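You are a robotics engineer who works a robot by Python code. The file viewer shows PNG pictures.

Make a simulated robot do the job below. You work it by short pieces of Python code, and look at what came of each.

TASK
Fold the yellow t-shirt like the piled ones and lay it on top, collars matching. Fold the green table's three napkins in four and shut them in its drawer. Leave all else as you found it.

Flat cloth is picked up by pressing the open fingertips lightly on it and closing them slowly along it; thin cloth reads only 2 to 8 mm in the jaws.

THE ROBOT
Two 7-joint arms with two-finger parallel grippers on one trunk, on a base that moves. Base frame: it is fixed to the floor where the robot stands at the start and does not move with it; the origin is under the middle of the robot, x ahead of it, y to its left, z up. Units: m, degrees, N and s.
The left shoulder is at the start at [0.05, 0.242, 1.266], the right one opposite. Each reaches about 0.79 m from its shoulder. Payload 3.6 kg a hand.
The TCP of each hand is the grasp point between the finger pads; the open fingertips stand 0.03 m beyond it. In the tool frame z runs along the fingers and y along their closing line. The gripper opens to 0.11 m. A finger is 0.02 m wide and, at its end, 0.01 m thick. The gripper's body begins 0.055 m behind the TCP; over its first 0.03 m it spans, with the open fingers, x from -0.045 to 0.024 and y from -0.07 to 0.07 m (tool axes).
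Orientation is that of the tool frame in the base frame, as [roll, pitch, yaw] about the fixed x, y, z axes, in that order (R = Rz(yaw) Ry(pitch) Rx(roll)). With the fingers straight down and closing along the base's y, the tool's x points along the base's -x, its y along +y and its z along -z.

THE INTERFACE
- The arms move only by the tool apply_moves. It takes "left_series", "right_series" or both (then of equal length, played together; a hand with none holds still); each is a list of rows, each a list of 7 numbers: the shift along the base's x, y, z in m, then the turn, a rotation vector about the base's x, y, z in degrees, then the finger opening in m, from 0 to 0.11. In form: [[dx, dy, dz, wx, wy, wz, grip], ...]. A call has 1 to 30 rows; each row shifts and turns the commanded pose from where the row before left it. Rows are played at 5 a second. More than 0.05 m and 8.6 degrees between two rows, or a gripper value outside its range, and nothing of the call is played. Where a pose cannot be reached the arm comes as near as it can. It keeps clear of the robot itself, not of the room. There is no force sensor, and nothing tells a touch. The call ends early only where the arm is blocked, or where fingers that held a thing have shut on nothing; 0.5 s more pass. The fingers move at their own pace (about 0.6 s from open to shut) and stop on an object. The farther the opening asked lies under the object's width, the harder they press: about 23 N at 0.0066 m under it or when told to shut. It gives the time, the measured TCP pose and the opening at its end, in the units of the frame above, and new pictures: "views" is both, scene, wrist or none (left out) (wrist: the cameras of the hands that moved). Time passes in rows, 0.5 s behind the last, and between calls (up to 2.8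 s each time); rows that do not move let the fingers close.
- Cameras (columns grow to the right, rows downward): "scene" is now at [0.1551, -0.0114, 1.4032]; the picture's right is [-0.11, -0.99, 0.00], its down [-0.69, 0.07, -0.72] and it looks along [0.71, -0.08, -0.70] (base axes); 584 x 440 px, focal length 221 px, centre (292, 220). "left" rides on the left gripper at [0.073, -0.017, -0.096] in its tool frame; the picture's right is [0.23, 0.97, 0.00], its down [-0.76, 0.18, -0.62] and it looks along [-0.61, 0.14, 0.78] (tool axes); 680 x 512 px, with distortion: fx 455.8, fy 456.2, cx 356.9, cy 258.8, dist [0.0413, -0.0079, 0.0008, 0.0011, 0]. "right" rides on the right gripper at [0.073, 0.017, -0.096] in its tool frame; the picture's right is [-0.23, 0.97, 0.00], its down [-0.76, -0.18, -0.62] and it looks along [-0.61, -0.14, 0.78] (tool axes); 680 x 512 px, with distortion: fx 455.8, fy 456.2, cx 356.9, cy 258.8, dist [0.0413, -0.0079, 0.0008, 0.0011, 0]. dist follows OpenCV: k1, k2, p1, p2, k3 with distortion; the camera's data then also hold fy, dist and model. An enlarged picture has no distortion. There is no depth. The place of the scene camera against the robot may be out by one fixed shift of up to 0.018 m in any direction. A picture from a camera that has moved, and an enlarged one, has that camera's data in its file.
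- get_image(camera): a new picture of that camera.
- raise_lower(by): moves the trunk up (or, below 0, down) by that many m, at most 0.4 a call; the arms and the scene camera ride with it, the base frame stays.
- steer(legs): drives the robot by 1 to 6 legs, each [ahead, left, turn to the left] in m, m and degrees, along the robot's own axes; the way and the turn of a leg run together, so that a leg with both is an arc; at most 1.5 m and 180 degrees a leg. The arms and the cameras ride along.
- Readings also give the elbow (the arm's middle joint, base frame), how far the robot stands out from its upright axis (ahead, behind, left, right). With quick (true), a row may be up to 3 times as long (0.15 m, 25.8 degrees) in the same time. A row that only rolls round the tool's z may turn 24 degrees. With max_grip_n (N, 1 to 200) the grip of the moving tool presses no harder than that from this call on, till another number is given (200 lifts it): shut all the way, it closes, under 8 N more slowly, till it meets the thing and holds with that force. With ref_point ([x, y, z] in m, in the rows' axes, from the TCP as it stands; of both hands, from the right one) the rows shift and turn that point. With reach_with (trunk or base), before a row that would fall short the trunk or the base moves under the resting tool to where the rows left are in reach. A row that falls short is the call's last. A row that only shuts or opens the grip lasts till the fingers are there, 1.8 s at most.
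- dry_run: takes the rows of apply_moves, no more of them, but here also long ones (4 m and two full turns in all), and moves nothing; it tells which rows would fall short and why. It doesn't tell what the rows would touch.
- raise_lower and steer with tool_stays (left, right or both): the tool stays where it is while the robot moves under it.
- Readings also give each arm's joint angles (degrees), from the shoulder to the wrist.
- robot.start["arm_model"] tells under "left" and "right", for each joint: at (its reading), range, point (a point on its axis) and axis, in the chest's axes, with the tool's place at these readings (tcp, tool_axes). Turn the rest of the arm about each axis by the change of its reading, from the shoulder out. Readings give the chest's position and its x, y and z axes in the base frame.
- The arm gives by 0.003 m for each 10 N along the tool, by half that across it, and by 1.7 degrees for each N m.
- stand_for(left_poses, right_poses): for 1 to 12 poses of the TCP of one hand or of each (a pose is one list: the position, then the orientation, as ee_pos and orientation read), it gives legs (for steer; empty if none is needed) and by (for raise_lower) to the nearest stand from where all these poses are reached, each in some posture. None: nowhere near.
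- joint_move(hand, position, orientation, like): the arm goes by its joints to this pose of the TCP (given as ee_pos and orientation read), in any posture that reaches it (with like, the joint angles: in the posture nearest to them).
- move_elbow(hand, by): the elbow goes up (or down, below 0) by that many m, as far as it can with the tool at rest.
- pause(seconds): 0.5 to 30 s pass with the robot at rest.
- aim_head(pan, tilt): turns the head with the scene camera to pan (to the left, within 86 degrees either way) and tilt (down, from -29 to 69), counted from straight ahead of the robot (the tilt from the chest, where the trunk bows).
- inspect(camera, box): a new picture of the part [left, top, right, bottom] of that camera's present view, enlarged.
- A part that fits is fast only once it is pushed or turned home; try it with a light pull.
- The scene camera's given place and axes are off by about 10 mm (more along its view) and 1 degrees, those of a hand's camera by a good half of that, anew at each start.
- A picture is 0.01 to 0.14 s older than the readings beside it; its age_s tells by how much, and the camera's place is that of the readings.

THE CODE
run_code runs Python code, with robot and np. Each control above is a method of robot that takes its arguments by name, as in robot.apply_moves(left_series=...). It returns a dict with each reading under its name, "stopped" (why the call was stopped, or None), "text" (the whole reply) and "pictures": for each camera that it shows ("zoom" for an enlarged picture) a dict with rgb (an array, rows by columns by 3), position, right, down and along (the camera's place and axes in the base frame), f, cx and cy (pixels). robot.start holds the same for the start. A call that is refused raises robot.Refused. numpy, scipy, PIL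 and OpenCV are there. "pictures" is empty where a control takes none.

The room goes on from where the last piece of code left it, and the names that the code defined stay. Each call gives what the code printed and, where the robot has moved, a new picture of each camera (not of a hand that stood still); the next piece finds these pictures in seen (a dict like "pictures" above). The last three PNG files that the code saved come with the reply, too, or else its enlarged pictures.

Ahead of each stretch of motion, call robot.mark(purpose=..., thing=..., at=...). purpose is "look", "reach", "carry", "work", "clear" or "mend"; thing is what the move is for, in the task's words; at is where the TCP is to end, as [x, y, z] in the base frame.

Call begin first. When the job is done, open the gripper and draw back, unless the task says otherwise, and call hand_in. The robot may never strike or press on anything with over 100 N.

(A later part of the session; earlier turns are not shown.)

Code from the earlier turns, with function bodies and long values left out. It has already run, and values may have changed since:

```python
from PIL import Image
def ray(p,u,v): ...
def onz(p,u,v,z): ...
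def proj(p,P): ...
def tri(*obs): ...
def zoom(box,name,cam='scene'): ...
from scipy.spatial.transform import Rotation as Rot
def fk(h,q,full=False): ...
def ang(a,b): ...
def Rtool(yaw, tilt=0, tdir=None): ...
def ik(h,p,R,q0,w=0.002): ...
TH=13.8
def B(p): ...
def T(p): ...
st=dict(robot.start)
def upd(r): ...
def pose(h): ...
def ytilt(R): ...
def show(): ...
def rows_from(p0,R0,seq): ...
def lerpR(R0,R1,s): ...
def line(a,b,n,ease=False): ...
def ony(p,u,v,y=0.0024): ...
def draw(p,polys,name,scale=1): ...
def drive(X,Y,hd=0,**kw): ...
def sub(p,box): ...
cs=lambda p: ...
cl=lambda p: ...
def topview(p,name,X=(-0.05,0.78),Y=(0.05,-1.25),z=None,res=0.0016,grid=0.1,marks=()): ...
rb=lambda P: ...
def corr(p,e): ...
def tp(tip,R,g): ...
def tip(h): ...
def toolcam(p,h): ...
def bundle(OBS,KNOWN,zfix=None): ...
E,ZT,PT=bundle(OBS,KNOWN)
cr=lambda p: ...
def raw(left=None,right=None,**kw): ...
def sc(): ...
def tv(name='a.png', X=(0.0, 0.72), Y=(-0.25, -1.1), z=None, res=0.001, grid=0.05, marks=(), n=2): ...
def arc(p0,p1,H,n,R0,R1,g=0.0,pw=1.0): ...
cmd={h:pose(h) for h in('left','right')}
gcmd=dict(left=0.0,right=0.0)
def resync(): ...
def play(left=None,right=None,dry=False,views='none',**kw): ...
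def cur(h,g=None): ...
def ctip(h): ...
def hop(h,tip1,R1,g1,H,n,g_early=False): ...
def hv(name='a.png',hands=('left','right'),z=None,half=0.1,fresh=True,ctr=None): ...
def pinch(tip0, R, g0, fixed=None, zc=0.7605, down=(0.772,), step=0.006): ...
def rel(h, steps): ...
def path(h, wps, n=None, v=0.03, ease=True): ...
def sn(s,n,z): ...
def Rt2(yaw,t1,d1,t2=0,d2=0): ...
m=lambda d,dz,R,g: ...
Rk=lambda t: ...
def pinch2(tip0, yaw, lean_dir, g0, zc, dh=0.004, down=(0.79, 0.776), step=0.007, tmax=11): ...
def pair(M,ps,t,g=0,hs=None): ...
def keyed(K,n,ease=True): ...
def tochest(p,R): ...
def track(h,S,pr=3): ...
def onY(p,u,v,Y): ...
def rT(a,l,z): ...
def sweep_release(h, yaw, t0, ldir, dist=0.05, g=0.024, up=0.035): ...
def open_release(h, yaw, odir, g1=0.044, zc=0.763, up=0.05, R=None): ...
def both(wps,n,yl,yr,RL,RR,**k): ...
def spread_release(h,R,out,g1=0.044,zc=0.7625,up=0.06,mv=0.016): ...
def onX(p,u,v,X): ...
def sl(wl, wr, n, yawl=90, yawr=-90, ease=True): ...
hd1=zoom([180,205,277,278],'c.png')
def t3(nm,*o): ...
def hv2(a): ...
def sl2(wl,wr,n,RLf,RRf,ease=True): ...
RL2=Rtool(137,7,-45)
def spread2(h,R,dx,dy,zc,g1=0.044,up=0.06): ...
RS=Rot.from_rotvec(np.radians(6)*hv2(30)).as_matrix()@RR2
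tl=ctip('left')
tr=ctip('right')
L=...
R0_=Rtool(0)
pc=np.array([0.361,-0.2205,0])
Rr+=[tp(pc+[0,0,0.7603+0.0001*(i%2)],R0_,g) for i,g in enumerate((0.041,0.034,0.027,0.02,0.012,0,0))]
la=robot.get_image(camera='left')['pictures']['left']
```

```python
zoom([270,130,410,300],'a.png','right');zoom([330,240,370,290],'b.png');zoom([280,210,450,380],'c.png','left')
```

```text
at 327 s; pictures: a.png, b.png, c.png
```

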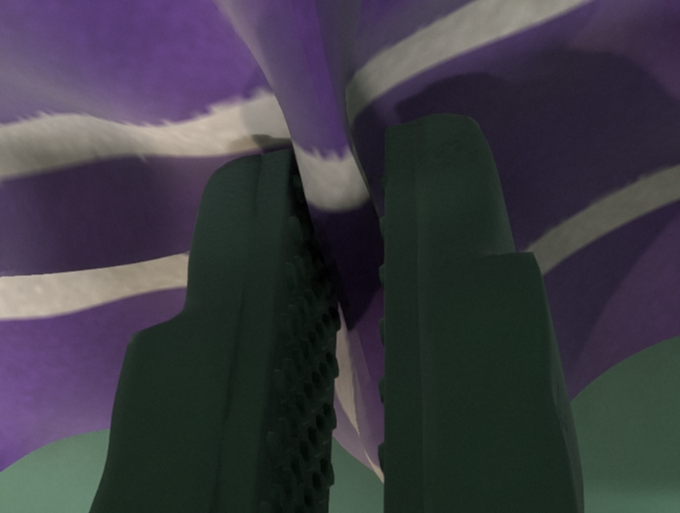

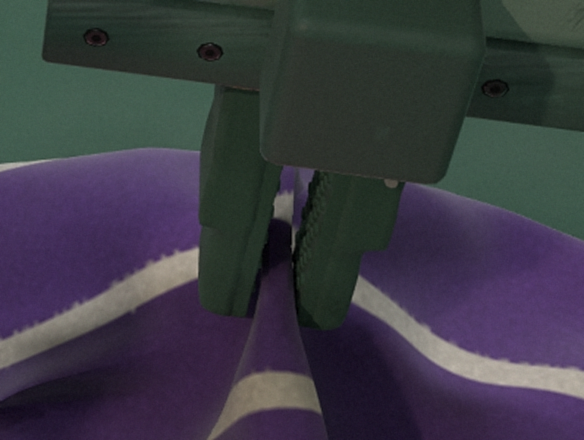

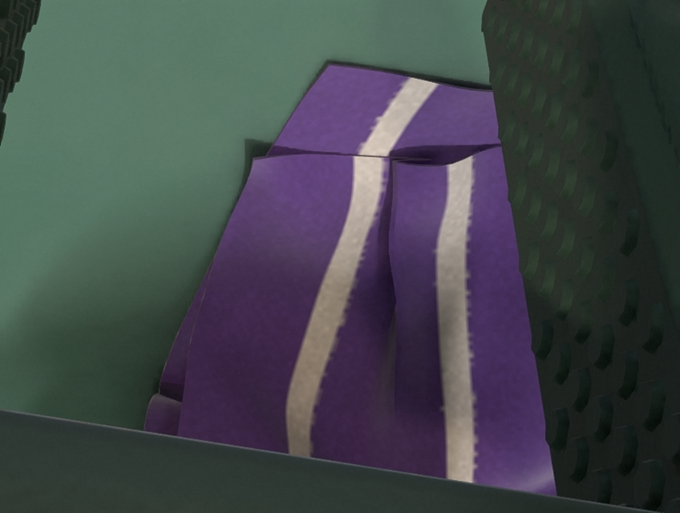

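```python
robot.mark(purpose='mend',thing='purple napkin',at=list(B(pc+[0,0,0.763])))
Rr=[tp(pc+[0,0,z],R0_,0) for z in (0.79,0.772,0.7635,0.7612)]+[tp(pc+[0,0,0.7612+0.0001*(i%2)],R0_,g) for i,g in enumerate((0.016,0.024,0.032,0.04,0.049))]+[tp(pc+[0,0,0.772],R0_,0.052),tp(pc+[-0.008,0,0.79],R0_,0.07),tp(pc+[-0.016,0,0.80],R0_,0.08)]
play(right=Rr);show()
zoom([260,220,440,355],'a.png');tv('c.png',X=(0.2,0.5),Y=(-0.03,-0.43))
```

```text
t 330.2 stopped None | robot T [-0.2094 -0.2204] 11.8 chest T [-0.103  -0.1976  1.0491] bow 17.3 trunk [-0.162, 0.601] [0.64, 0.31, 0.47, 0.43]
left tcp [ 0.2351 -0.0015  0.9289] tip [ 0.2403 -0.0006  0.8994] (np.float64(95.0), np.float64(10.0), np.float64(11.0)) grip 0.0411 q [109.6, 36.3, -78.2, 120.9, 131.1, -123.2, 29.7] elbow [0.0957 0.2555 1.0611]
right tcp [ 0.3439 -0.2205  0.8308] tip [ 0.344  -0.2205  0.8008] (np.float64(0.1), np.float64(0.1), np.float64(0.0)) grip 0.0803 q [112.1, 29.4, -100.3, 99.2, -117.1, 97.8, 51.1] elbow [ 0.27   -0.4977  1.0621]
at 330 s; pictures: scene, right, a.png, c.png
```

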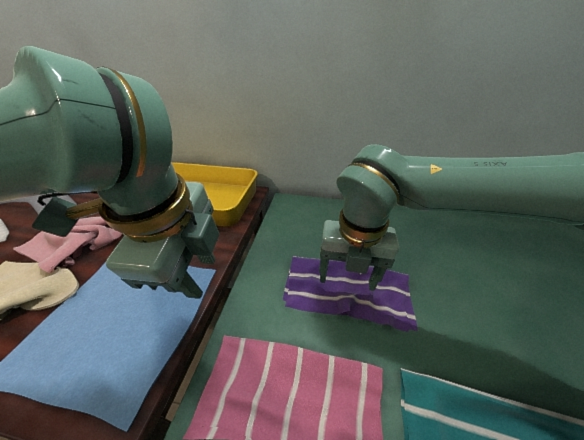

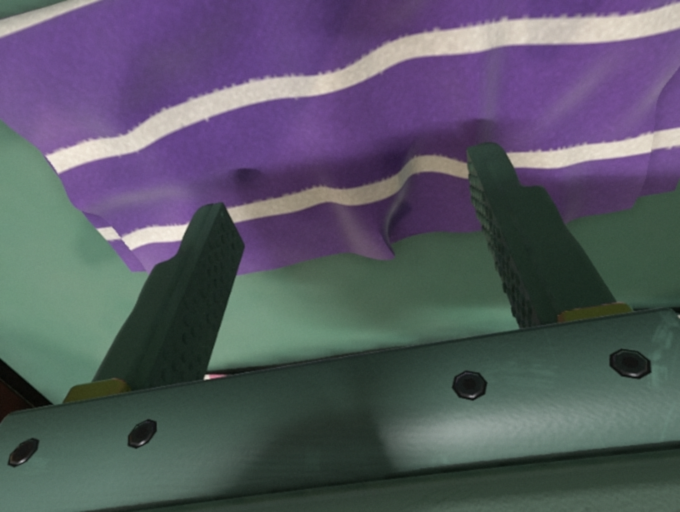

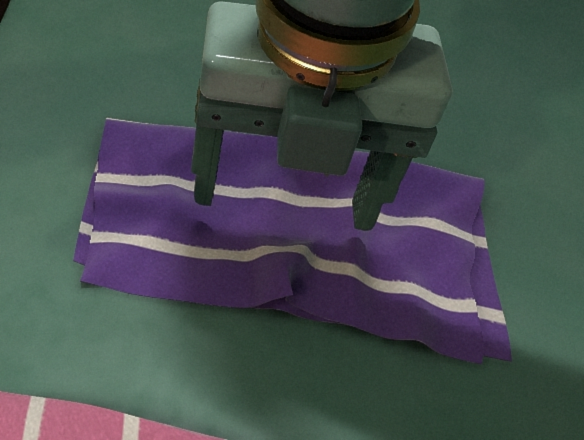

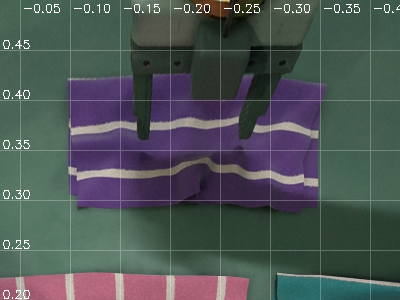

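```python
pc=np.array([0.355,-0.224,0])
robot.mark(purpose='reach',thing='purple napkin',at=list(B(pc+[0,0,0.763])))
Rr=[tp(pc+[-0.003,0.001,0.783],R0_,0.08)]+[tp(pc+[0,0,z],R0_,0.08) for z in (0.769,0.762,0.7596,0.7596)]
Rr+=[tp(pc+[0,0,0.7596+0.0001*(i%2)],R0_,g) for i,g in enumerate((0.072,0.063,0.054,0.045,0.036,0.027,0.019,0.012,0,0))]
play(right=Rr);print(tip('right').round(4),st['right_grip_width'])
zoom([260,220,440,355],'b.png')
robot.mark(purpose='work',thing='purple napkin',at=list(B(pc+[0,0,0.81])))
play(right=[tp(pc+[0,0,z],R0_,0) for z in (0.772,0.79,0.81)]);show()
zoom([260,220,440,355],'a.png')
```

```text
[ 0.3542 -0.2235  0.7633] 0.0029
t 340.2 stopped None | robot T [-0.2094 -0.2204] 11.8 chest T [-0.1031 -0.1976  1.0491] bow 17.3 trunk [-0.162, 0.601] [0.64, 0.31, 0.47, 0.43]
left tcp [ 0.235  -0.0016  0.929 ] tip [ 0.2401 -0.0006  0.8995] (np.float64(95.0), np.float64(10.1), np.float64(11.0)) grip 0.0411 q [109.7, 36.3, -78.2, 120.9, 131.1, -123.2, 29.7] elbow [0.0957 0.2555 1.0611]
right tcp [ 0.3541 -0.2236  0.8409] tip [ 0.3542 -0.2236  0.8109] (np.float64(0.1), np.float64(0.2), np.float64(27.0)) grip 0.0029 q [113.2, 29.5, -100.0, 97.4, -116.3, 98.8, 48.5] elbow [ 0.2689 -0.4986  1.0679]
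at 340 s; pictures: scene, right, b.png, a.png
```

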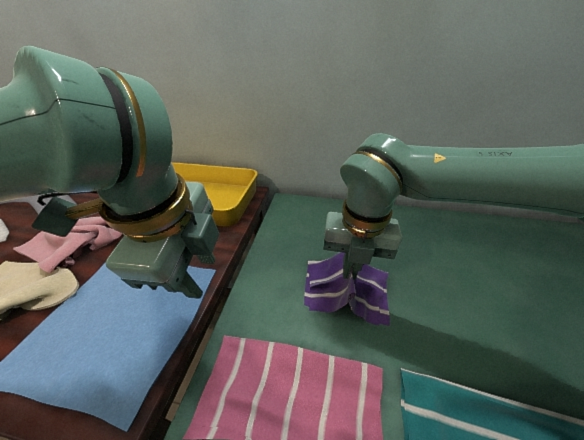

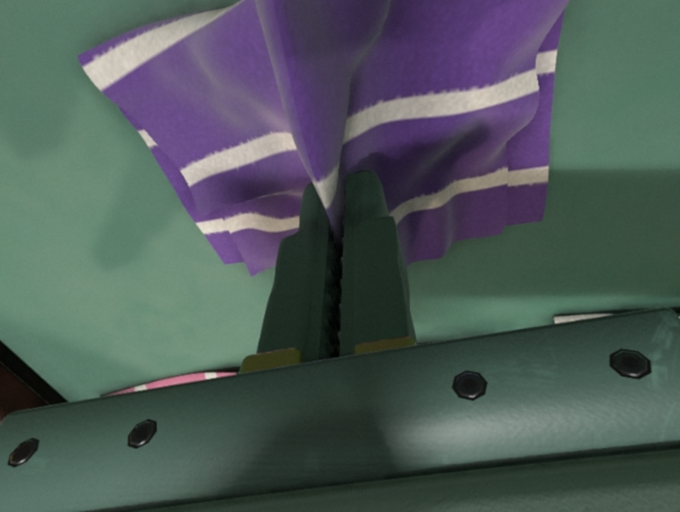

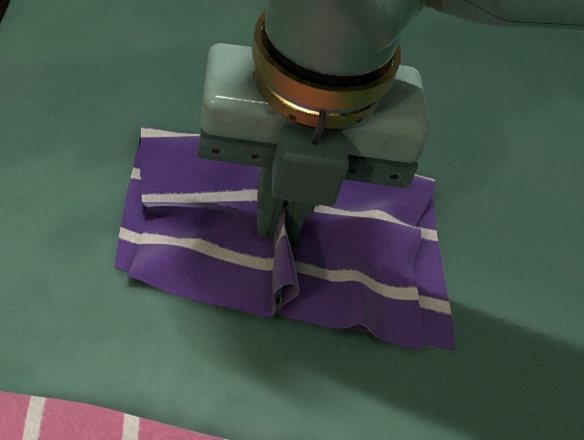

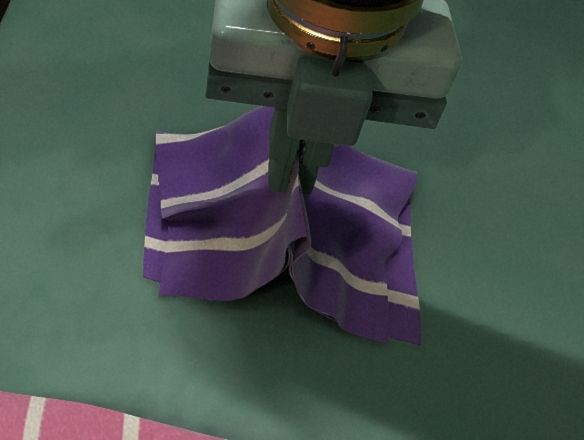

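```python
robot.mark(purpose='carry',thing='purple napkin',at=list(B([-0.08,-0.15,0.70])))
play(right=path('right',[(pc+[0,-0.005,0.87],R0_,0),([0.35,-0.26,0.92],Rtool(8),0)],n=5))
zoom([270,190,470,340],'a.png')
r=drive(-0.51,-0.25,0);resync()
r=upd(robot.aim_head(pan=0,tilt=52));show()
```

```text
t 345.5 stopped None | robot T [-0.4998 -0.2485] 0.2 chest T [-0.3964 -0.2481  1.0492] bow 17.3 trunk [-0.163, 0.6] [0.64, 0.31, 0.47, 0.46]
left tcp [-0.0257 -0.1254  0.9288] tip [-0.0205 -0.1254  0.8993] (np.float64(83.1), np.float64(10.1), np.float64(-1.0)) grip 0.0411 q [109.6, 36.3, -78.2, 120.9, 131.1, -123.2, 29.7] elbow [-0.1101  0.1547  1.0609]
right tcp [ 0.0333 -0.4017  0.9506] tip [ 0.0333 -0.4017  0.9206] (np.float64(-3.8), np.float64(0.1), np.float64(86.0)) grip 0.0029 q [127.0, 35.2, -98.5, 99.7, -109.1, 109.9, 31.6] elbow [-0.1216 -0.6465  1.131 ]
at 346 s; pictures: scene, right, left, a.png
```

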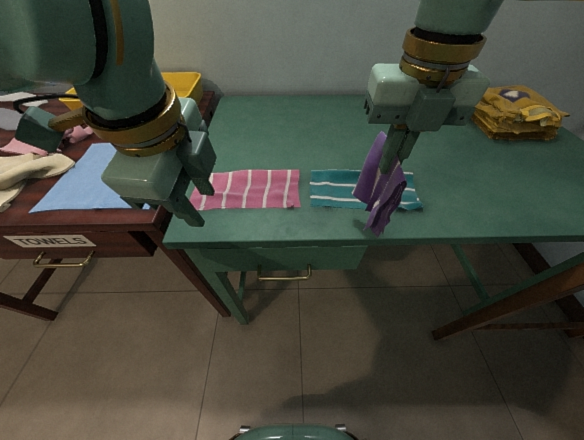

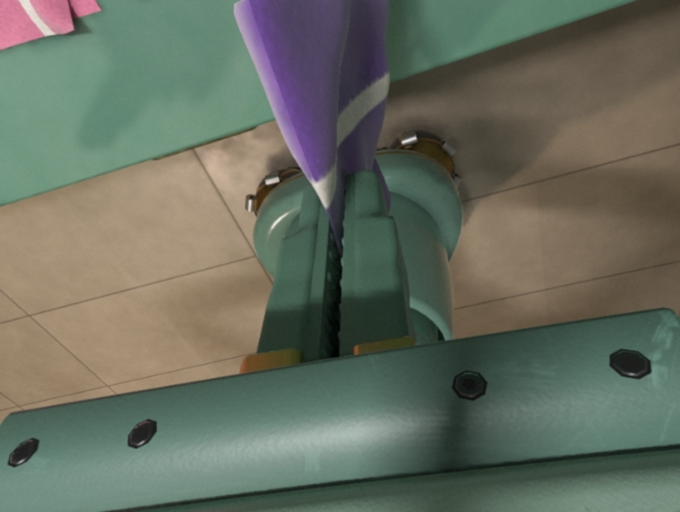

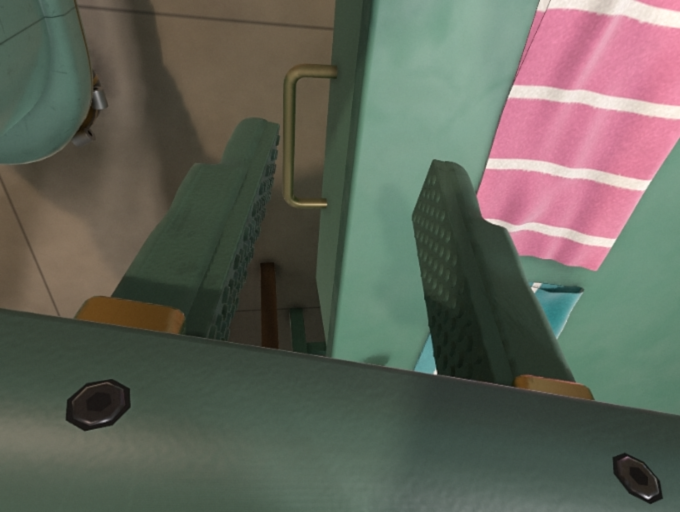

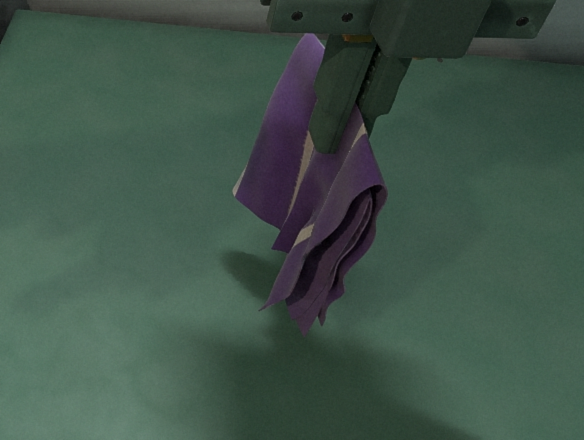

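```python
hs=zoom([180,220,380,300],'a.png');hl=zoom([240,40,400,230],'b.png','left');hs2=zoom([245,250,325,300],'c.png')
```

```text
at 346 s; pictures: a.png, b.png, c.png
```

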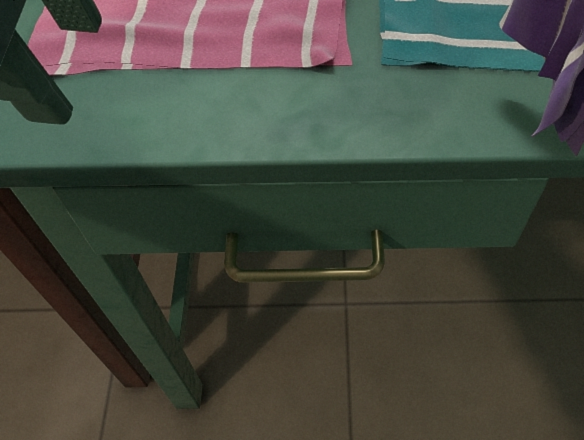

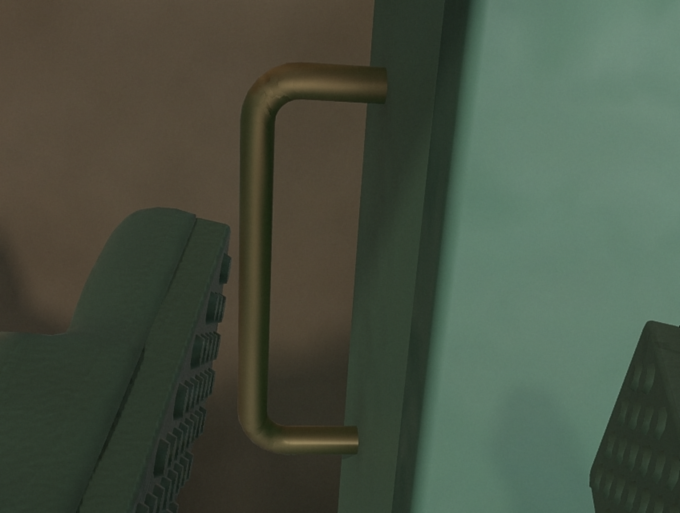

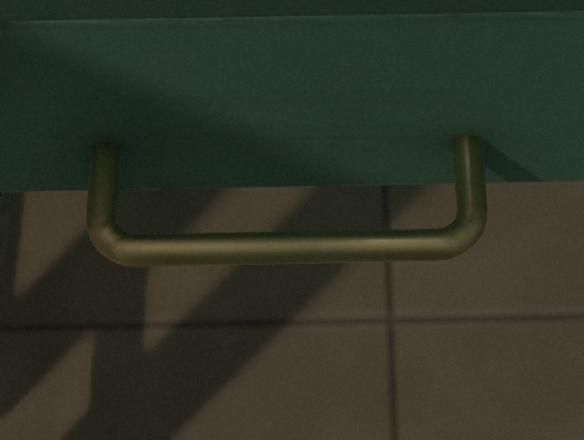

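```python
a,b,c=cs(hs2),cl(hl),cs(hd1)
t3('footL',(a,105,150),(b,386,86))
t3('footR',(a,468,143),(b,357,440))
t3('bendL',(a,100,252),(b,258,80))
t3('bendR',(a,473,244),(b,252,440))
t3('footL3',(a,105,150),(b,386,86),(c,99,131))
t3('bendR3',(a,473,244),(b,252,440),(c,410,246))
for nm,uv in dict(TL=(52,188),TR=(547,179),BL=(100,254),BR=(515,245)).items(): print(nm,onX(cs(hs),*uv,0.028).round(3))
print('edge',onX(cs(hs),300,162,0.015).round(3),onX(cs(hs),300,181,0.015).round(3))
```

```text
footL [ 0.0118 -0.1746  0.6576] [0.0019, 0.0019]
footR [ 0.0128 -0.293   0.6553] [0.0025, 0.0025]
bendL [-0.0235 -0.1755  0.6577] [0.0022, 0.0022]
bendR [-0.0228 -0.2922  0.6572] [0.0024, 0.0024]
footL3 [ 0.0147 -0.1756  0.6535] [0.0009, 0.0039, 0.0034]
bendR3 [-0.0201 -0.2943  0.6535] [0.0011, 0.0045, 0.0037]
TL [ 0.028 -0.044  0.712]
TR [ 0.028 -0.421  0.715]
BL [ 0.028 -0.049  0.597]
BR [ 0.028 -0.422  0.603]
edge [ 0.015 -0.235  0.763] [ 0.015 -0.234  0.739]
at 346 s; pictures: none, as the robot has not moved
```

```python
bar=np.array([-0.022,-0.228,0.656])
for t in (40,50):
  for pull in (0.07,0.10,0.13):
    RH=Rtool(90,t,0);d=RH[:,2];tg=bar+0.016*d
    L=path('left',[(tg-0.075*d,RH,0.036),(tg,RH,0.036),(tg+[-pull,0,0],RH,0.036)],n=22)
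    print(t,pull,end=' ');play(left=L,dry=True)
```

```text
40 0.07 every row is in reach
40 0.1 every row is in reach
40 0.13 left hand would fall short: row 21, 22 (row 21: the arm would meet the robot's body; short by 0.01 m and 0.0 degrees; the last pose is in reach with the trunk moved by 0.05 m; with reach_with the robot looks for a place from which the rows are in reach)
50 0.07 every row is in reach
50 0.1 left hand would fall short: row 22 (row 22: the arm would meet the robot's body; short by 0.011 m and 0.0 degrees; the last pose is in reach with the trunk moved by 0.05 m; with reach_with the robot looks for a place from which the rows are in reach)
50 0.13 left hand would fall short: row 21, 22 (row 21: the arm would meet the robot's body; short by 0.018 m and 0.0 degrees; the last pose is in reach with the trunk moved by 0.05 m; with reach_with the robot looks for a place from which the rows are in reach)
at 346 s; pictures: scene
```

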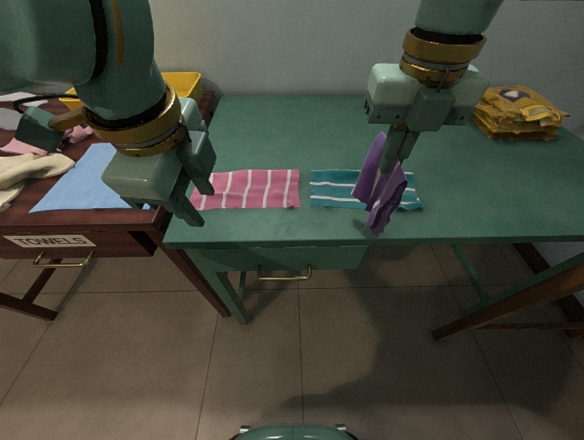

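```python
RH=Rtool(90,42,0);d=RH[:,2];tgH=bar+0.016*d
L=path('left',[(tgH-0.085*d,RH,0.036),(tgH-0.03*d,RH,0.034),(tgH,RH,0.032)],n=13)
robot.mark(purpose='reach',thing='drawer',at=list(B(tgH)))
play(left=L);show();zoom([200,200,360,320],'a.png')
```

```text
t 348.9 stopped None | robot T [-0.4998 -0.2485] 0.2 chest T [-0.3965 -0.2482  1.0495] bow 17.3 trunk [-0.163, 0.6] [0.64, 0.31, 0.35, 0.46]
left tcp [-0.0311 -0.2283  0.6658] tip [-0.011  -0.2281  0.6435] (np.float64(90.2), np.float64(42.1), np.float64(0.0)) grip 0.031 q [84.8, 12.1, -115.8, 110.2, 52.1, -107.4, 60.4] elbow [-0.0961  0.0332  0.9139]
right tcp [ 0.0332 -0.4018  0.9507] tip [ 0.0332 -0.4018  0.9207] (np.float64(-3.8), np.float64(0.1), np.float64(86.0)) grip 0.0029 q [127.0, 35.2, -98.5, 99.7, -109.2, 109.9, 31.6] elbow [-0.1219 -0.6466  1.1319]
at 349 s; pictures: scene, left, a.png
```

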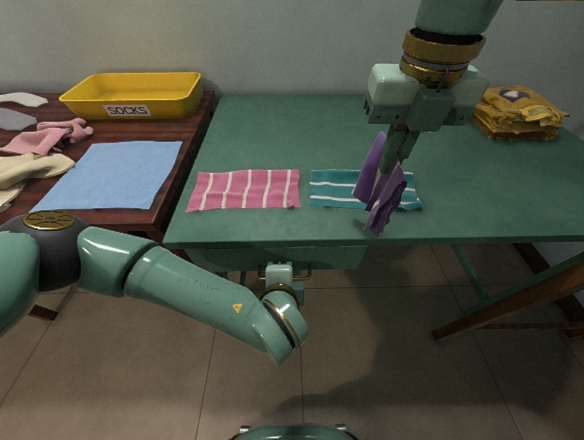

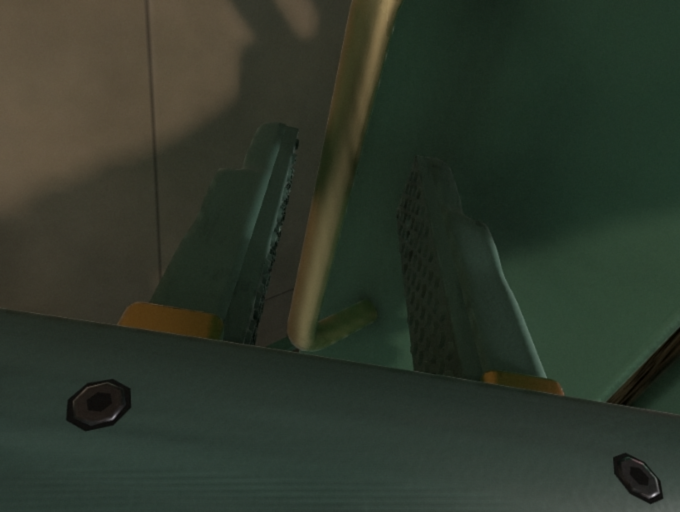

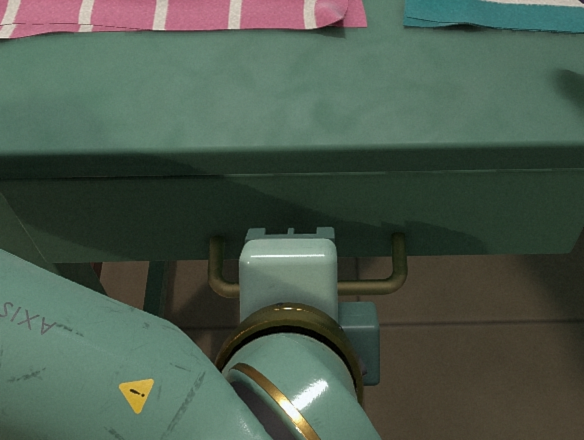

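```python
la=robot.get_image(camera='left')['pictures']['left']
o,dd=ray(cl(la),299,343);o2=T(o);d2=T(o+dd)-o2;bb=o2+d2*(-0.2925-o2[1])/d2[1];print(bb.round(4))
off=float((bb-tip('left'))@RH[:,1]);print(off,(tip('left')-bb)@d)
off=float(np.clip(off,-0.005,0.005));tg2=tgH+off*RH[:,1]
play(left=[tp(tg2,RH,0.02),tp(tg2,RH,0)]);print(st['left_grip_width'],tip('left').round(4),tg2.round(4))
if st['left_grip_width']>0.004:
    robot.mark(purpose='work',thing='drawer',at=list(B(tg2+[-0.21,0,0])))
    play(left=path('left',[(tg2+[-0.09,0,0],RH,0)],n=8));show();print(ctip('left'))
```

```text
[-0.0204 -0.2925  0.6483]
-0.003753887826206117 0.009822944231677925
0.0099 [-0.0142 -0.2279  0.6412] [-0.0141 -0.228   0.6416]
t 351.6 stopped None | robot T [-0.4998 -0.2485] 0.2 chest T [-0.3958 -0.2482  1.0487] bow 17.4 trunk [-0.163, 0.6] [0.64, 0.31, 0.34, 0.46]
left tcp [-0.1201 -0.2279  0.6636] tip [-0.0999 -0.2278  0.6414] (np.float64(90.5), np.float64(42.3), np.float64(0.0)) grip 0.0099 q [75.5, 10.2, -117.3, 120.2, 57.4, -131.0, 77.8] elbow [-0.12    0.0233  0.8671]
right tcp [ 0.0342 -0.4017  0.9502] tip [ 0.0341 -0.4017  0.9202] (np.float64(-3.8), np.float64(0.1), np.float64(131.0)) grip 0.0029 q [127.1, 35.2, -98.5, 99.7, -109.1, 110.0, 31.6] elbow [-0.1216 -0.6465  1.1309]
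[-0.1041 -0.228   0.6416]
at 352 s; pictures: scene, left
```

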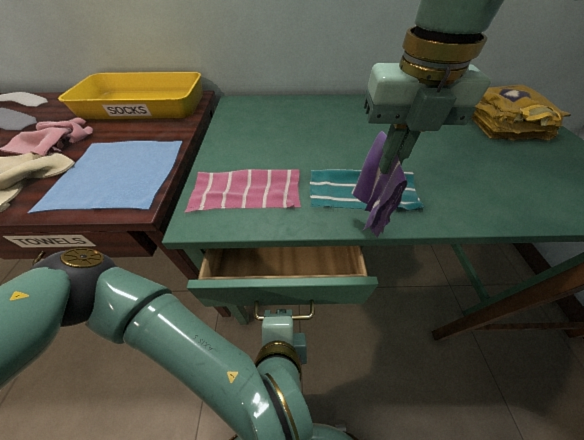

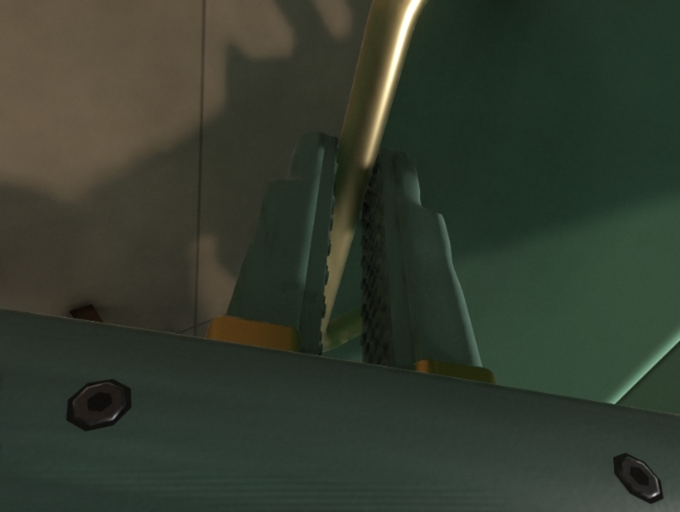

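```python
r=upd(robot.steer(legs=[[-0.125,0,0]]));print(r['stopped']);c_old=cmd['left'];resync();show()
ds=zoom([170,190,400,360],'a.png')
```

```text
None
t 353.1 stopped None | robot T [-0.6286 -0.2483] -0.2 chest T [-0.5212 -0.2483  1.0487] bow 17.3 trunk [-0.162, 0.601] [0.64, 0.32, 0.34, 0.46]
left tcp [-0.248  -0.2284  0.6637] tip [-0.2279 -0.2285  0.6414] (np.float64(90.2), np.float64(41.9), np.float64(-0.0)) grip 0.0099 q [75.3, 10.2, -117.4, 120.6, 57.6, -131.0, 77.8] elbow [-0.2445  0.0231  0.8669]
right tcp [-0.0913 -0.4022  0.9509] tip [-0.0913 -0.4022  0.9209] (np.float64(-3.9), np.float64(0.1), np.float64(86.0)) grip 0.0029 q [127.1, 35.2, -98.5, 99.7, -109.1, 110.0, 31.6] elbow [-0.2464 -0.6469  1.1309]
at 353 s; pictures: scene, right, left, a.png
```

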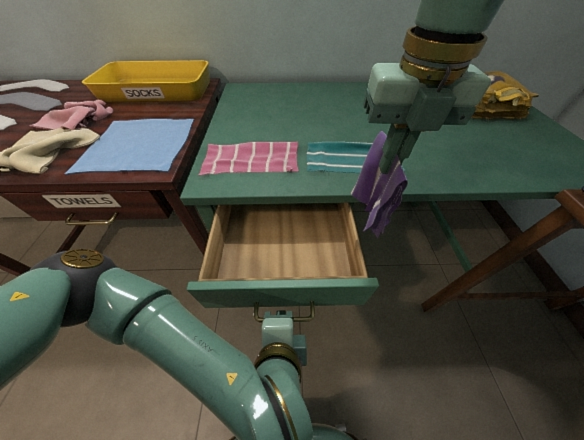

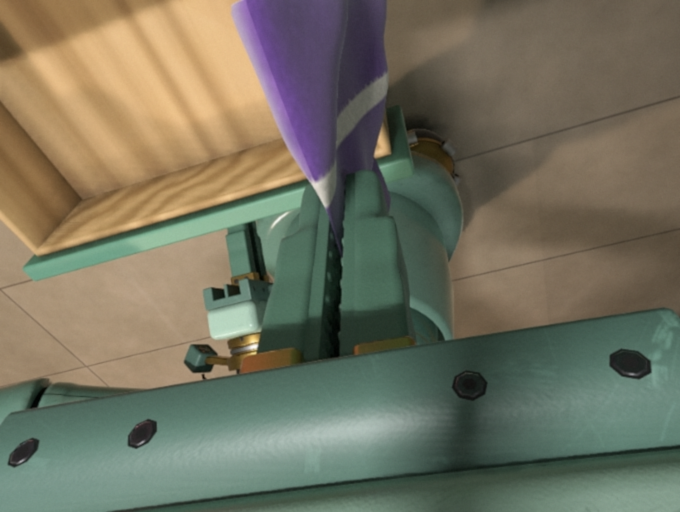

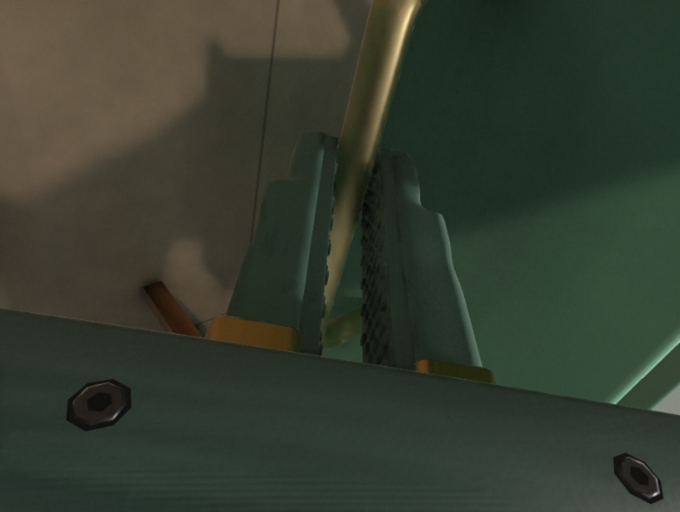

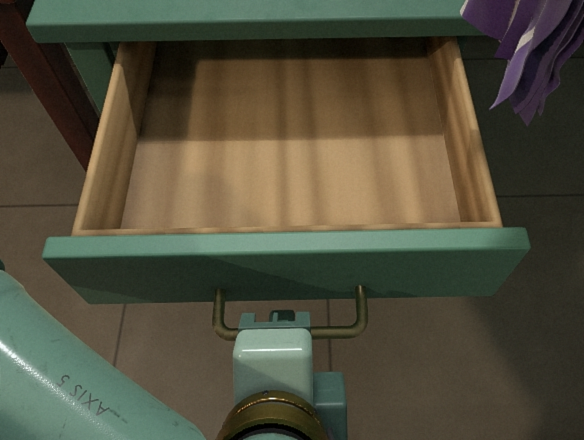

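```python
rz=zoom([0,110,240,290],'a.png','right');ds2=zoom([180,230,280,310],'b.png');ds3=zoom([300,230,400,310],'c.png')
```

```text
at 354 s; pictures: a.png, b.png, c.png
```

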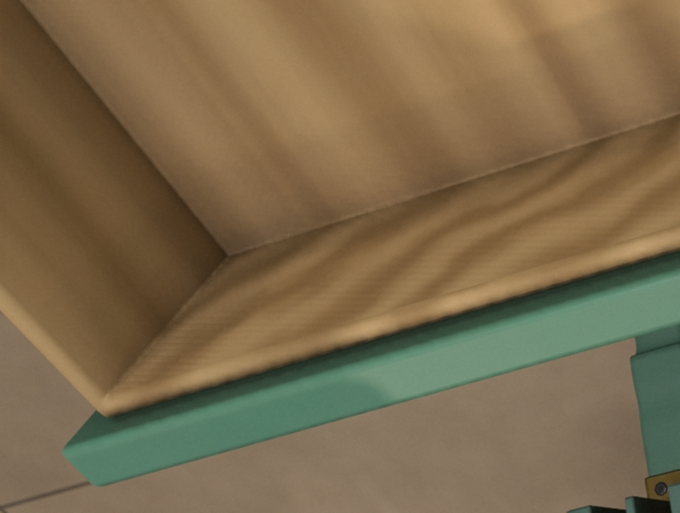

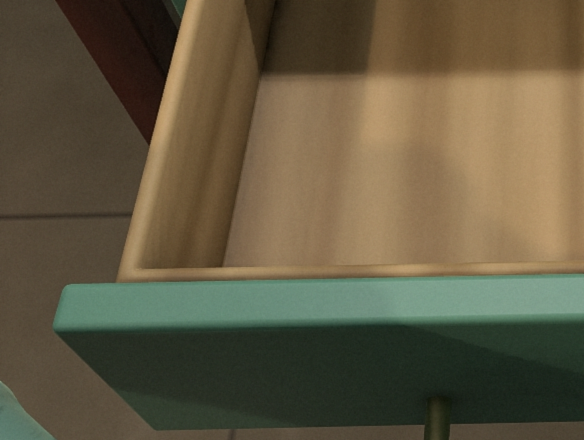

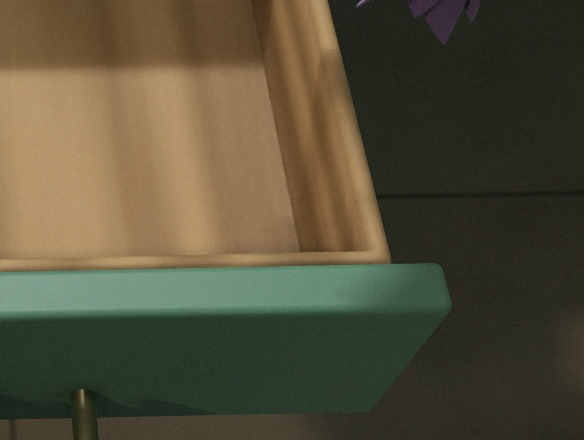

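```python
a,b,c=cs(ds2),cr(rz),cs(ds3)
rim=t3('rim inner',(a,138,267),(b,108,396))
t3('panel back',(a,66,286),(b,65,450))
t3('panel front',(a,54,328),(b,92,484))
def onYT(p,u,v,Y):
    o,d=ray(p,u,v);o2=T(o);d2=T(o+d)-o2;return o2+d2*(Y-o2[1])/d2[1]
print('floor by X',onX(b,228,256,rim[0]).round(4),'by Y',onYT(b,228,256,rim[1]).round(4))
print('scene floor L',onYT(a,224,266,rim[1]).round(4),onYT(a,262,72,rim[1]).round(4))
rr=T(onz(c,366,250,rim[2]));print('rim R',rr.round(4),'floor R',onYT(c,301,251,rr[1]).round(4))
```

```text
rim inner [-0.1708 -0.0758  0.7201] [0.0021, 0.0021]
panel back [-0.181  -0.0555  0.7283] [0.002, 0.002]
panel front [-0.1956 -0.0549  0.7287] [0.0011, 0.0011]
floor by X [-0.1708 -0.0779  0.6354] by Y [-0.1718 -0.0758  0.6329]
scene floor L [-0.1327 -0.0758  0.637 ] [-0.0347 -0.0758  0.6389]
rim R [-0.1684 -0.3962  0.7201] floor R [-0.132  -0.3962  0.6385]
at 354 s; pictures: none, as the robot has not moved
```

```python
FL=0.636
def RX(phi,R): return Rot.from_euler('x',phi,degrees=True).as_matrix()@R
Rb=Rtool(0,6,0)
t=ctip('left');RHn=cmd['left'][1]
Lrel=[tp(t,RHn,0.04)]
cg=gcmd['left'];gcmd['left']=0.04
L=Lrel+path('left',[(t+[-0.008,0.0,0.025],Rtool(90,38,0),0.044),(t+[-0.012,0.04,0.10],Rtool(80,28,0),0.05),([-0.18,-0.05,0.83],Rtool(50,22,0),0.06),([-0.11,0.07,0.88],Rtool(20,22,0),0.08)],n=17,ease=False);gcmd['left']=cg
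Rr=path('right',[([-0.095,-0.27,0.88],RX(3,Rb),0),([-0.098,-0.17,0.80],RX(10,Rb),0),([-0.098,-0.135,0.752],RX(15,Rb),0)],n=11)
Rr=[(cmd['right'][0],cmd['right'][1],0)]*9+Rr
if play(left=L,right=Rr,dry=True):
    robot.mark(purpose='carry',thing='purple napkin',at=list(B([-0.098,-0.135,0.752])))
    play(left=L,right=Rr);show();sa=zoom([180,170,360,310],'a.png')
```

```text
left hand would fall short: row 2, 3, 4 (row 2: the arm would meet the robot's body; short by 0.02 m and 3.0 degrees; another posture of the arm reaches the last pose; with reach_with the robot looks for a place from which the rows are in reach)
at 354 s; pictures: scene
```

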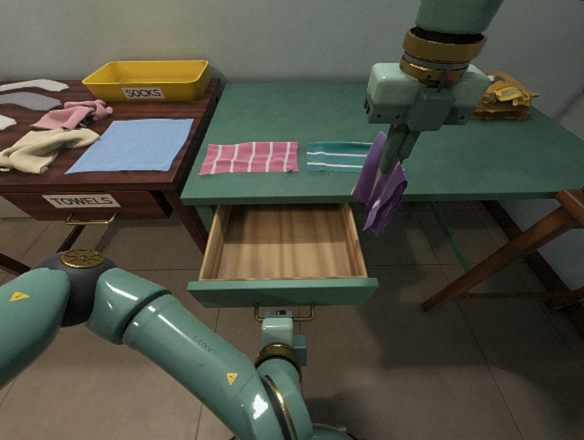

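```python
cg=gcmd['left'];gcmd['left']=0.036
L=[tp(t,RHn,0.036)]+path('left',[(t+[-0.006,0.004,0.022],Rtool(90,33,0),0.04),(t+[-0.010,0.03,0.075],Rtool(86,22,0),0.044),(t+[0.0,0.08,0.135],Rtool(72,18,0),0.05),([-0.17,-0.03,0.85],Rtool(45,20,0),0.06),([-0.11,0.07,0.88],Rtool(20,22,0),0.08)],n=17,ease=False);gcmd['left']=cg
if play(left=L,right=Rr,dry=True):
    robot.mark(purpose='carry',thing='purple napkin',at=list(B([-0.098,-0.135,0.752])))
    play(left=L,right=Rr);show();sa=zoom([180,170,360,310],'a.png')
```

```text
every row is in reach
t 358.9 stopped None | robot T [-0.6285 -0.2484] -0.2 chest T [-0.5209 -0.248   1.0486] bow 17.3 trunk [-0.162, 0.601] [0.61, 0.32, 0.6, 0.3]
left tcp [-0.1215  0.0696  0.9081] tip [-0.1102  0.0695  0.8803] (np.float64(21.6), np.float64(22.2), np.float64(-1.0)) grip 0.0799 q [93.1, 72.3, -65.3, 127.1, 109.5, -106.8, -73.1] elbow [-0.3815  0.2822  1.0261]
right tcp [-0.1014 -0.1429  0.781 ] tip [-0.0984 -0.1353  0.7521] (np.float64(-1.6), np.float64(15.9), np.float64(68.0)) grip 0.0029 q [99.4, 1.5, -94.7, 82.1, -124.3, 81.2, 59.8] elbow [-0.1936 -0.4693  0.9981]
at 359 s; pictures: scene, right, left, a.png
```

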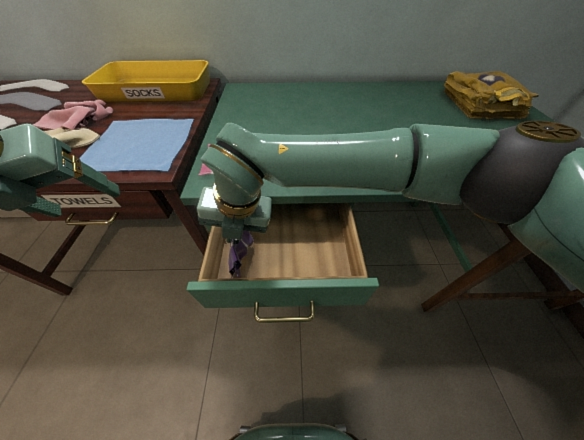

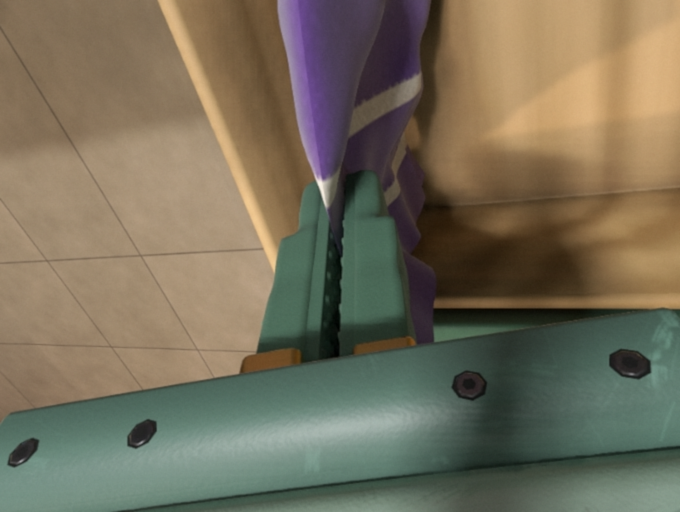

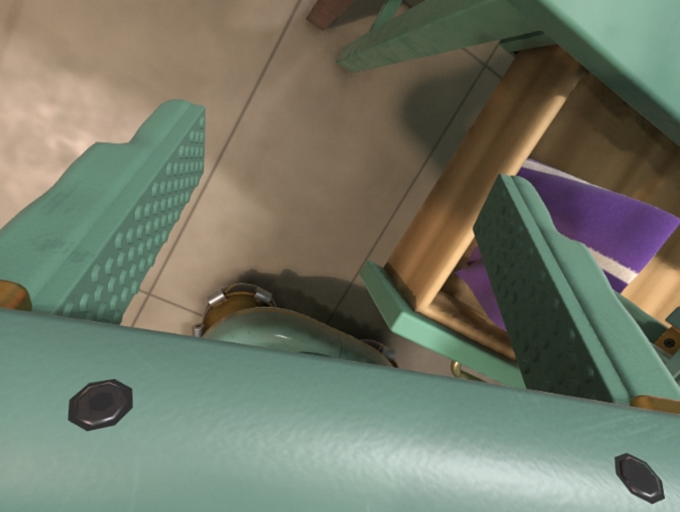

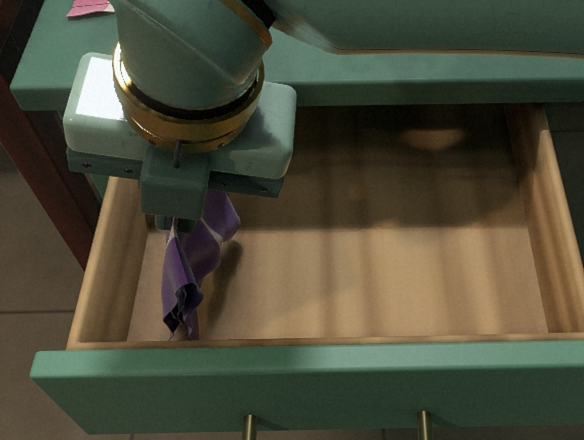

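```python
sb=zoom([215,215,275,290],'a.png');rz=zoom([250,0,470,350],'b.png','right')
for nm,uv in dict(farlead=(240,222),nearlow=(172,333),mid=(218,262)).items(): print(nm,T(onz(cs(sa),*uv,0.662)).round(3))
```

```text
farlead [-0.043 -0.156  0.662]
nearlow [-0.139 -0.116  0.662]
mid [-0.08  -0.143  0.662]
at 359 s; pictures: a.png, b.png
```

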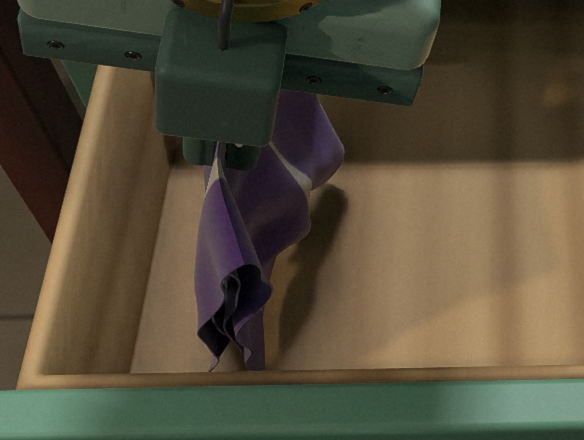

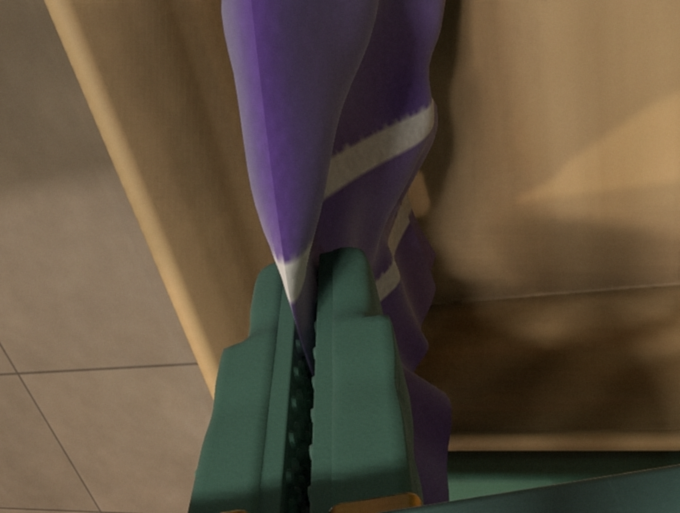

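```python
x=-0.096
Rr=path('right',[([x,-0.112,0.742],RX(22,Rb),0),([x,-0.106,0.727],RX(27,Rb),0),([x,-0.13,0.704],RX(32,Rb),0),([x,-0.168,0.676],RX(37,Rb),0),([x,-0.203,0.654],RX(42,Rb),0)],n=12)
if play(right=Rr,dry=True):
    robot.mark(purpose='work',thing='purple napkin',at=list(B([x,-0.203,0.654])))
    play(right=Rr);show();sa=zoom([190,190,330,295],'a.png')
```

```text
every row is in reach
t 361.9 stopped None | robot T [-0.6285 -0.2484] -0.2 chest T [-0.521  -0.248   1.0486] bow 17.3 trunk [-0.162, 0.601] [0.62, 0.32, 0.6, 0.41]
left tcp [-0.1215  0.0697  0.9082] tip [-0.1101  0.0696  0.8804] (np.float64(21.6), np.float64(22.2), np.float64(-1.0)) grip 0.0799 q [93.1, 72.3, -65.3, 127.1, 109.6, -106.8, -73.1] elbow [-0.3815  0.2822  1.0261]
right tcp [-0.0991 -0.2238  0.6761] tip [-0.0959 -0.2039  0.6539] (np.float64(-4.0), np.float64(42.4), np.float64(81.0)) grip 0.0029 q [73.0, 25.1, -84.7, 89.8, -117.2, 46.9, 47.1] elbow [-0.2588 -0.5964  0.8789]
at 362 s; pictures: scene, right, a.png
```

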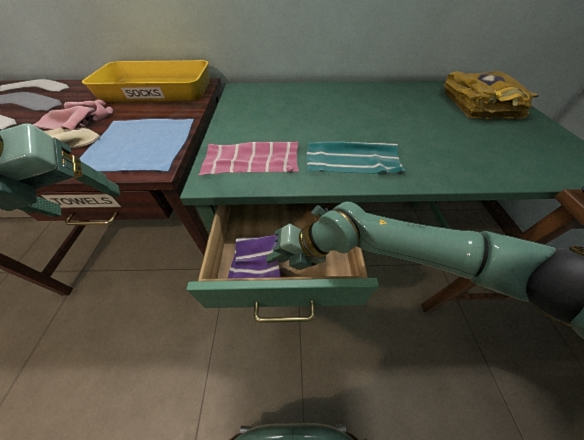

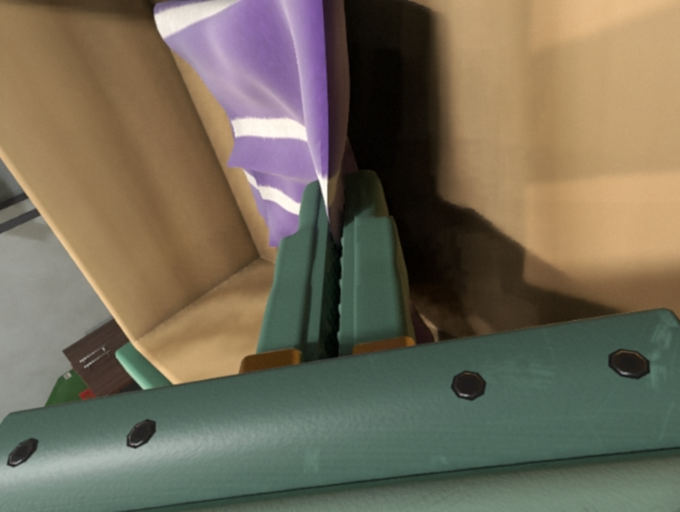

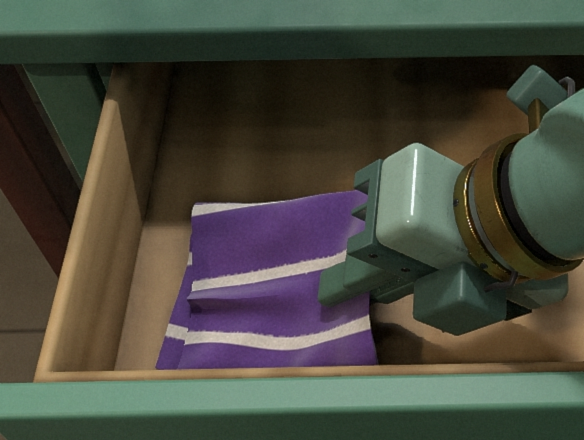

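```python
tv('a.png',X=(0.0,0.3),Y=(0.05,-0.65))
```

```text
at 362 s; pictures: a.png
```

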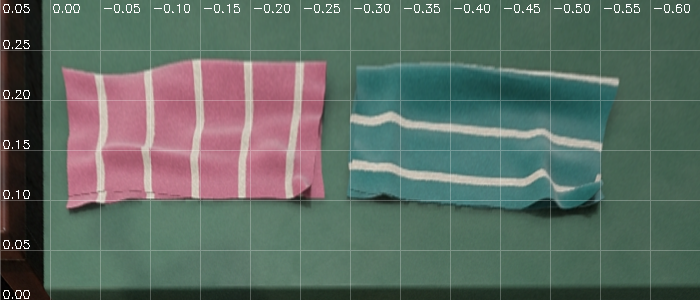

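```python
t=ctip('right');Rn=cmd['right'][1]
rel_=[tp(t+[0,-0.001,0.001],Rn,0.014),tp(t+[0,-0.006,0.005],Rn,0.017),tp(t+[0,-0.02,0.014],Rn,0.017),tp(t+[0,-0.036,0.028],Rn,0.017),tp(t+[0,-0.05,0.05],RX(37,Rb),0.02)]
bak=(cmd['right'],gcmd['right']);cmd['right']=rel_[-1][:2];gcmd['right']=0.02
RT=Rtool(-3.7,22,-3.7)
Rr=rel_+path('right',[([-0.094,-0.29,0.79],RX(24,Rb),0.035),([-0.02,-0.37,0.85],RX(8,Rtool(-2,14,0)),0.06),([0.15,-0.427,0.83],RT,0.08)],n=13)
cmd['right'],gcmd['right']=bak
for tt in (22,26,30):
    RPk=Rtool(0,tt,0)
    L=[(cmd['left'][0],cmd['left'][1],0.08)]*7+path('left',[([0.04,-0.06,0.86],Rtool(8,tt,0),0.08),([0.162,-0.145,0.80],RPk,0.08)],n=11)
    ok=play(left=L+[tp([0.169,-0.145,0.764],RPk,0.08)],right=Rr+[tp([0.165,-0.427,0.79],RT,0.08)],dry=True)
    if ok: break
print(tt)
if ok:
    robot.mark(purpose='clear',thing='purple napkin',at=list(B(rel_[-1][0])))
    play(left=L[:5],right=Rr[:5])
    robot.mark(purpose='reach',thing='pink napkin',at=list(B([0.169,-0.145,0.764])))
    play(left=L[5:],right=Rr[5:]);show();sa=zoom([190,190,330,295],'a.png');hv('b.png',z=ZT+0.003,half=0.15)
```

```text
left hand would fall short: row 16, 17, 18, 19 (row 16: the arm is stretched; short by 0.01 m and 0.0 degrees; no clear posture reaches the last pose from here; it does with the base 0.2 m ahead and 0.0 to the left; with reach_with the robot looks for a place from which the rows are in reach)
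right hand would fall short: row 9, 10, 11, 12, 13, 14, 15, 16, 17, 18 (row 9: the arm is stretched; short by 0.023 m and 4.0 degrees; no clear posture reaches the last pose from here; it does with the base 0.3 m ahead and 0.0 to the left and the trunk moved by -0.15; with reach_with the robot looks for a place from which the rows are in reach)
left hand would fall short: row 16, 17, 18, 19 (row 16: the arm is stretched; short by 0.02 m and 1.0 degrees; no clear posture reaches the last pose from here; it does with the base 0.2 m ahead and 0.0 to the left; with reach_with the robot looks for a place from which the rows are in reach)
right hand would fall short: row 9, 10, 11, 12, 13, 14, 15, 16, 17, 18 (row 9: the arm is stretched; short by 0.023 m and 4.0 degrees; no clear posture reaches the last pose from here; it does with the base 0.3 m ahead and 0.0 to the left and the trunk moved by -0.15; with reach_with the robot looks for a place from which the rows are in reach)
left hand would fall short: row 16, 17, 18, 19 (row 16: the arm is stretched; short by 0.031 m and 2.0 degrees; no clear posture reaches the last pose from here; it does with the base 0.2 m ahead and 0.0 to the left; with reach_with the robot looks for a place from which the rows are in reach)
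right hand would fall short: row 9, 10, 11, 12, 13, 14, 15, 16, 17, 18 (row 9: the arm is stretched; short by 0.023 m and 4.0 degrees; no clear posture reaches the last pose from here; it does with the base 0.3 m ahead and 0.0 to the left and the trunk moved by -0.15; with reach_with the robot looks for a place from which the rows are in reach)
30
at 362 s; pictures: scene
```

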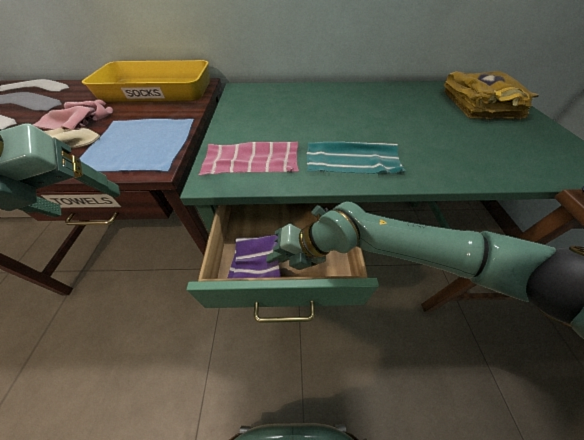

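```python
RTe=RT.copy();RT=Rot.from_euler('z',TH,degrees=True).as_matrix()
print(tip('right'),ctip('right'),tip('left'),ctip('left'))
for tt in (22,26,30):
    RPk=Rtool(0,tt,0)
    L=[(cmd['left'][0],cmd['left'][1],0.08)]*7+path('left',[([0.04,-0.06,0.86],Rtool(8,tt,0),0.08),([0.162,-0.145,0.80],RPk,0.08)],n=11)
    ok=play(left=L+[tp([0.169,-0.145,0.764],RPk,0.08)],right=Rr+[tp([0.165,-0.427,0.79],RTe,0.08)],dry=True)
    if ok: break
print(tt)
```

```text
[-0.0959 -0.2039  0.6539] [-0.096 -0.203  0.654] [-0.1101  0.0696  0.8804] [-0.11  0.07  0.88]
left hand would fall short: row 19 (row 19: the arm is stretched; short by 0.015 m and 0.0 degrees; the last pose is in reach with the trunk moved by -0.1 m; with reach_with the robot looks for a place from which the rows are in reach)
every row is in reach
26
at 362 s; pictures: scene
```

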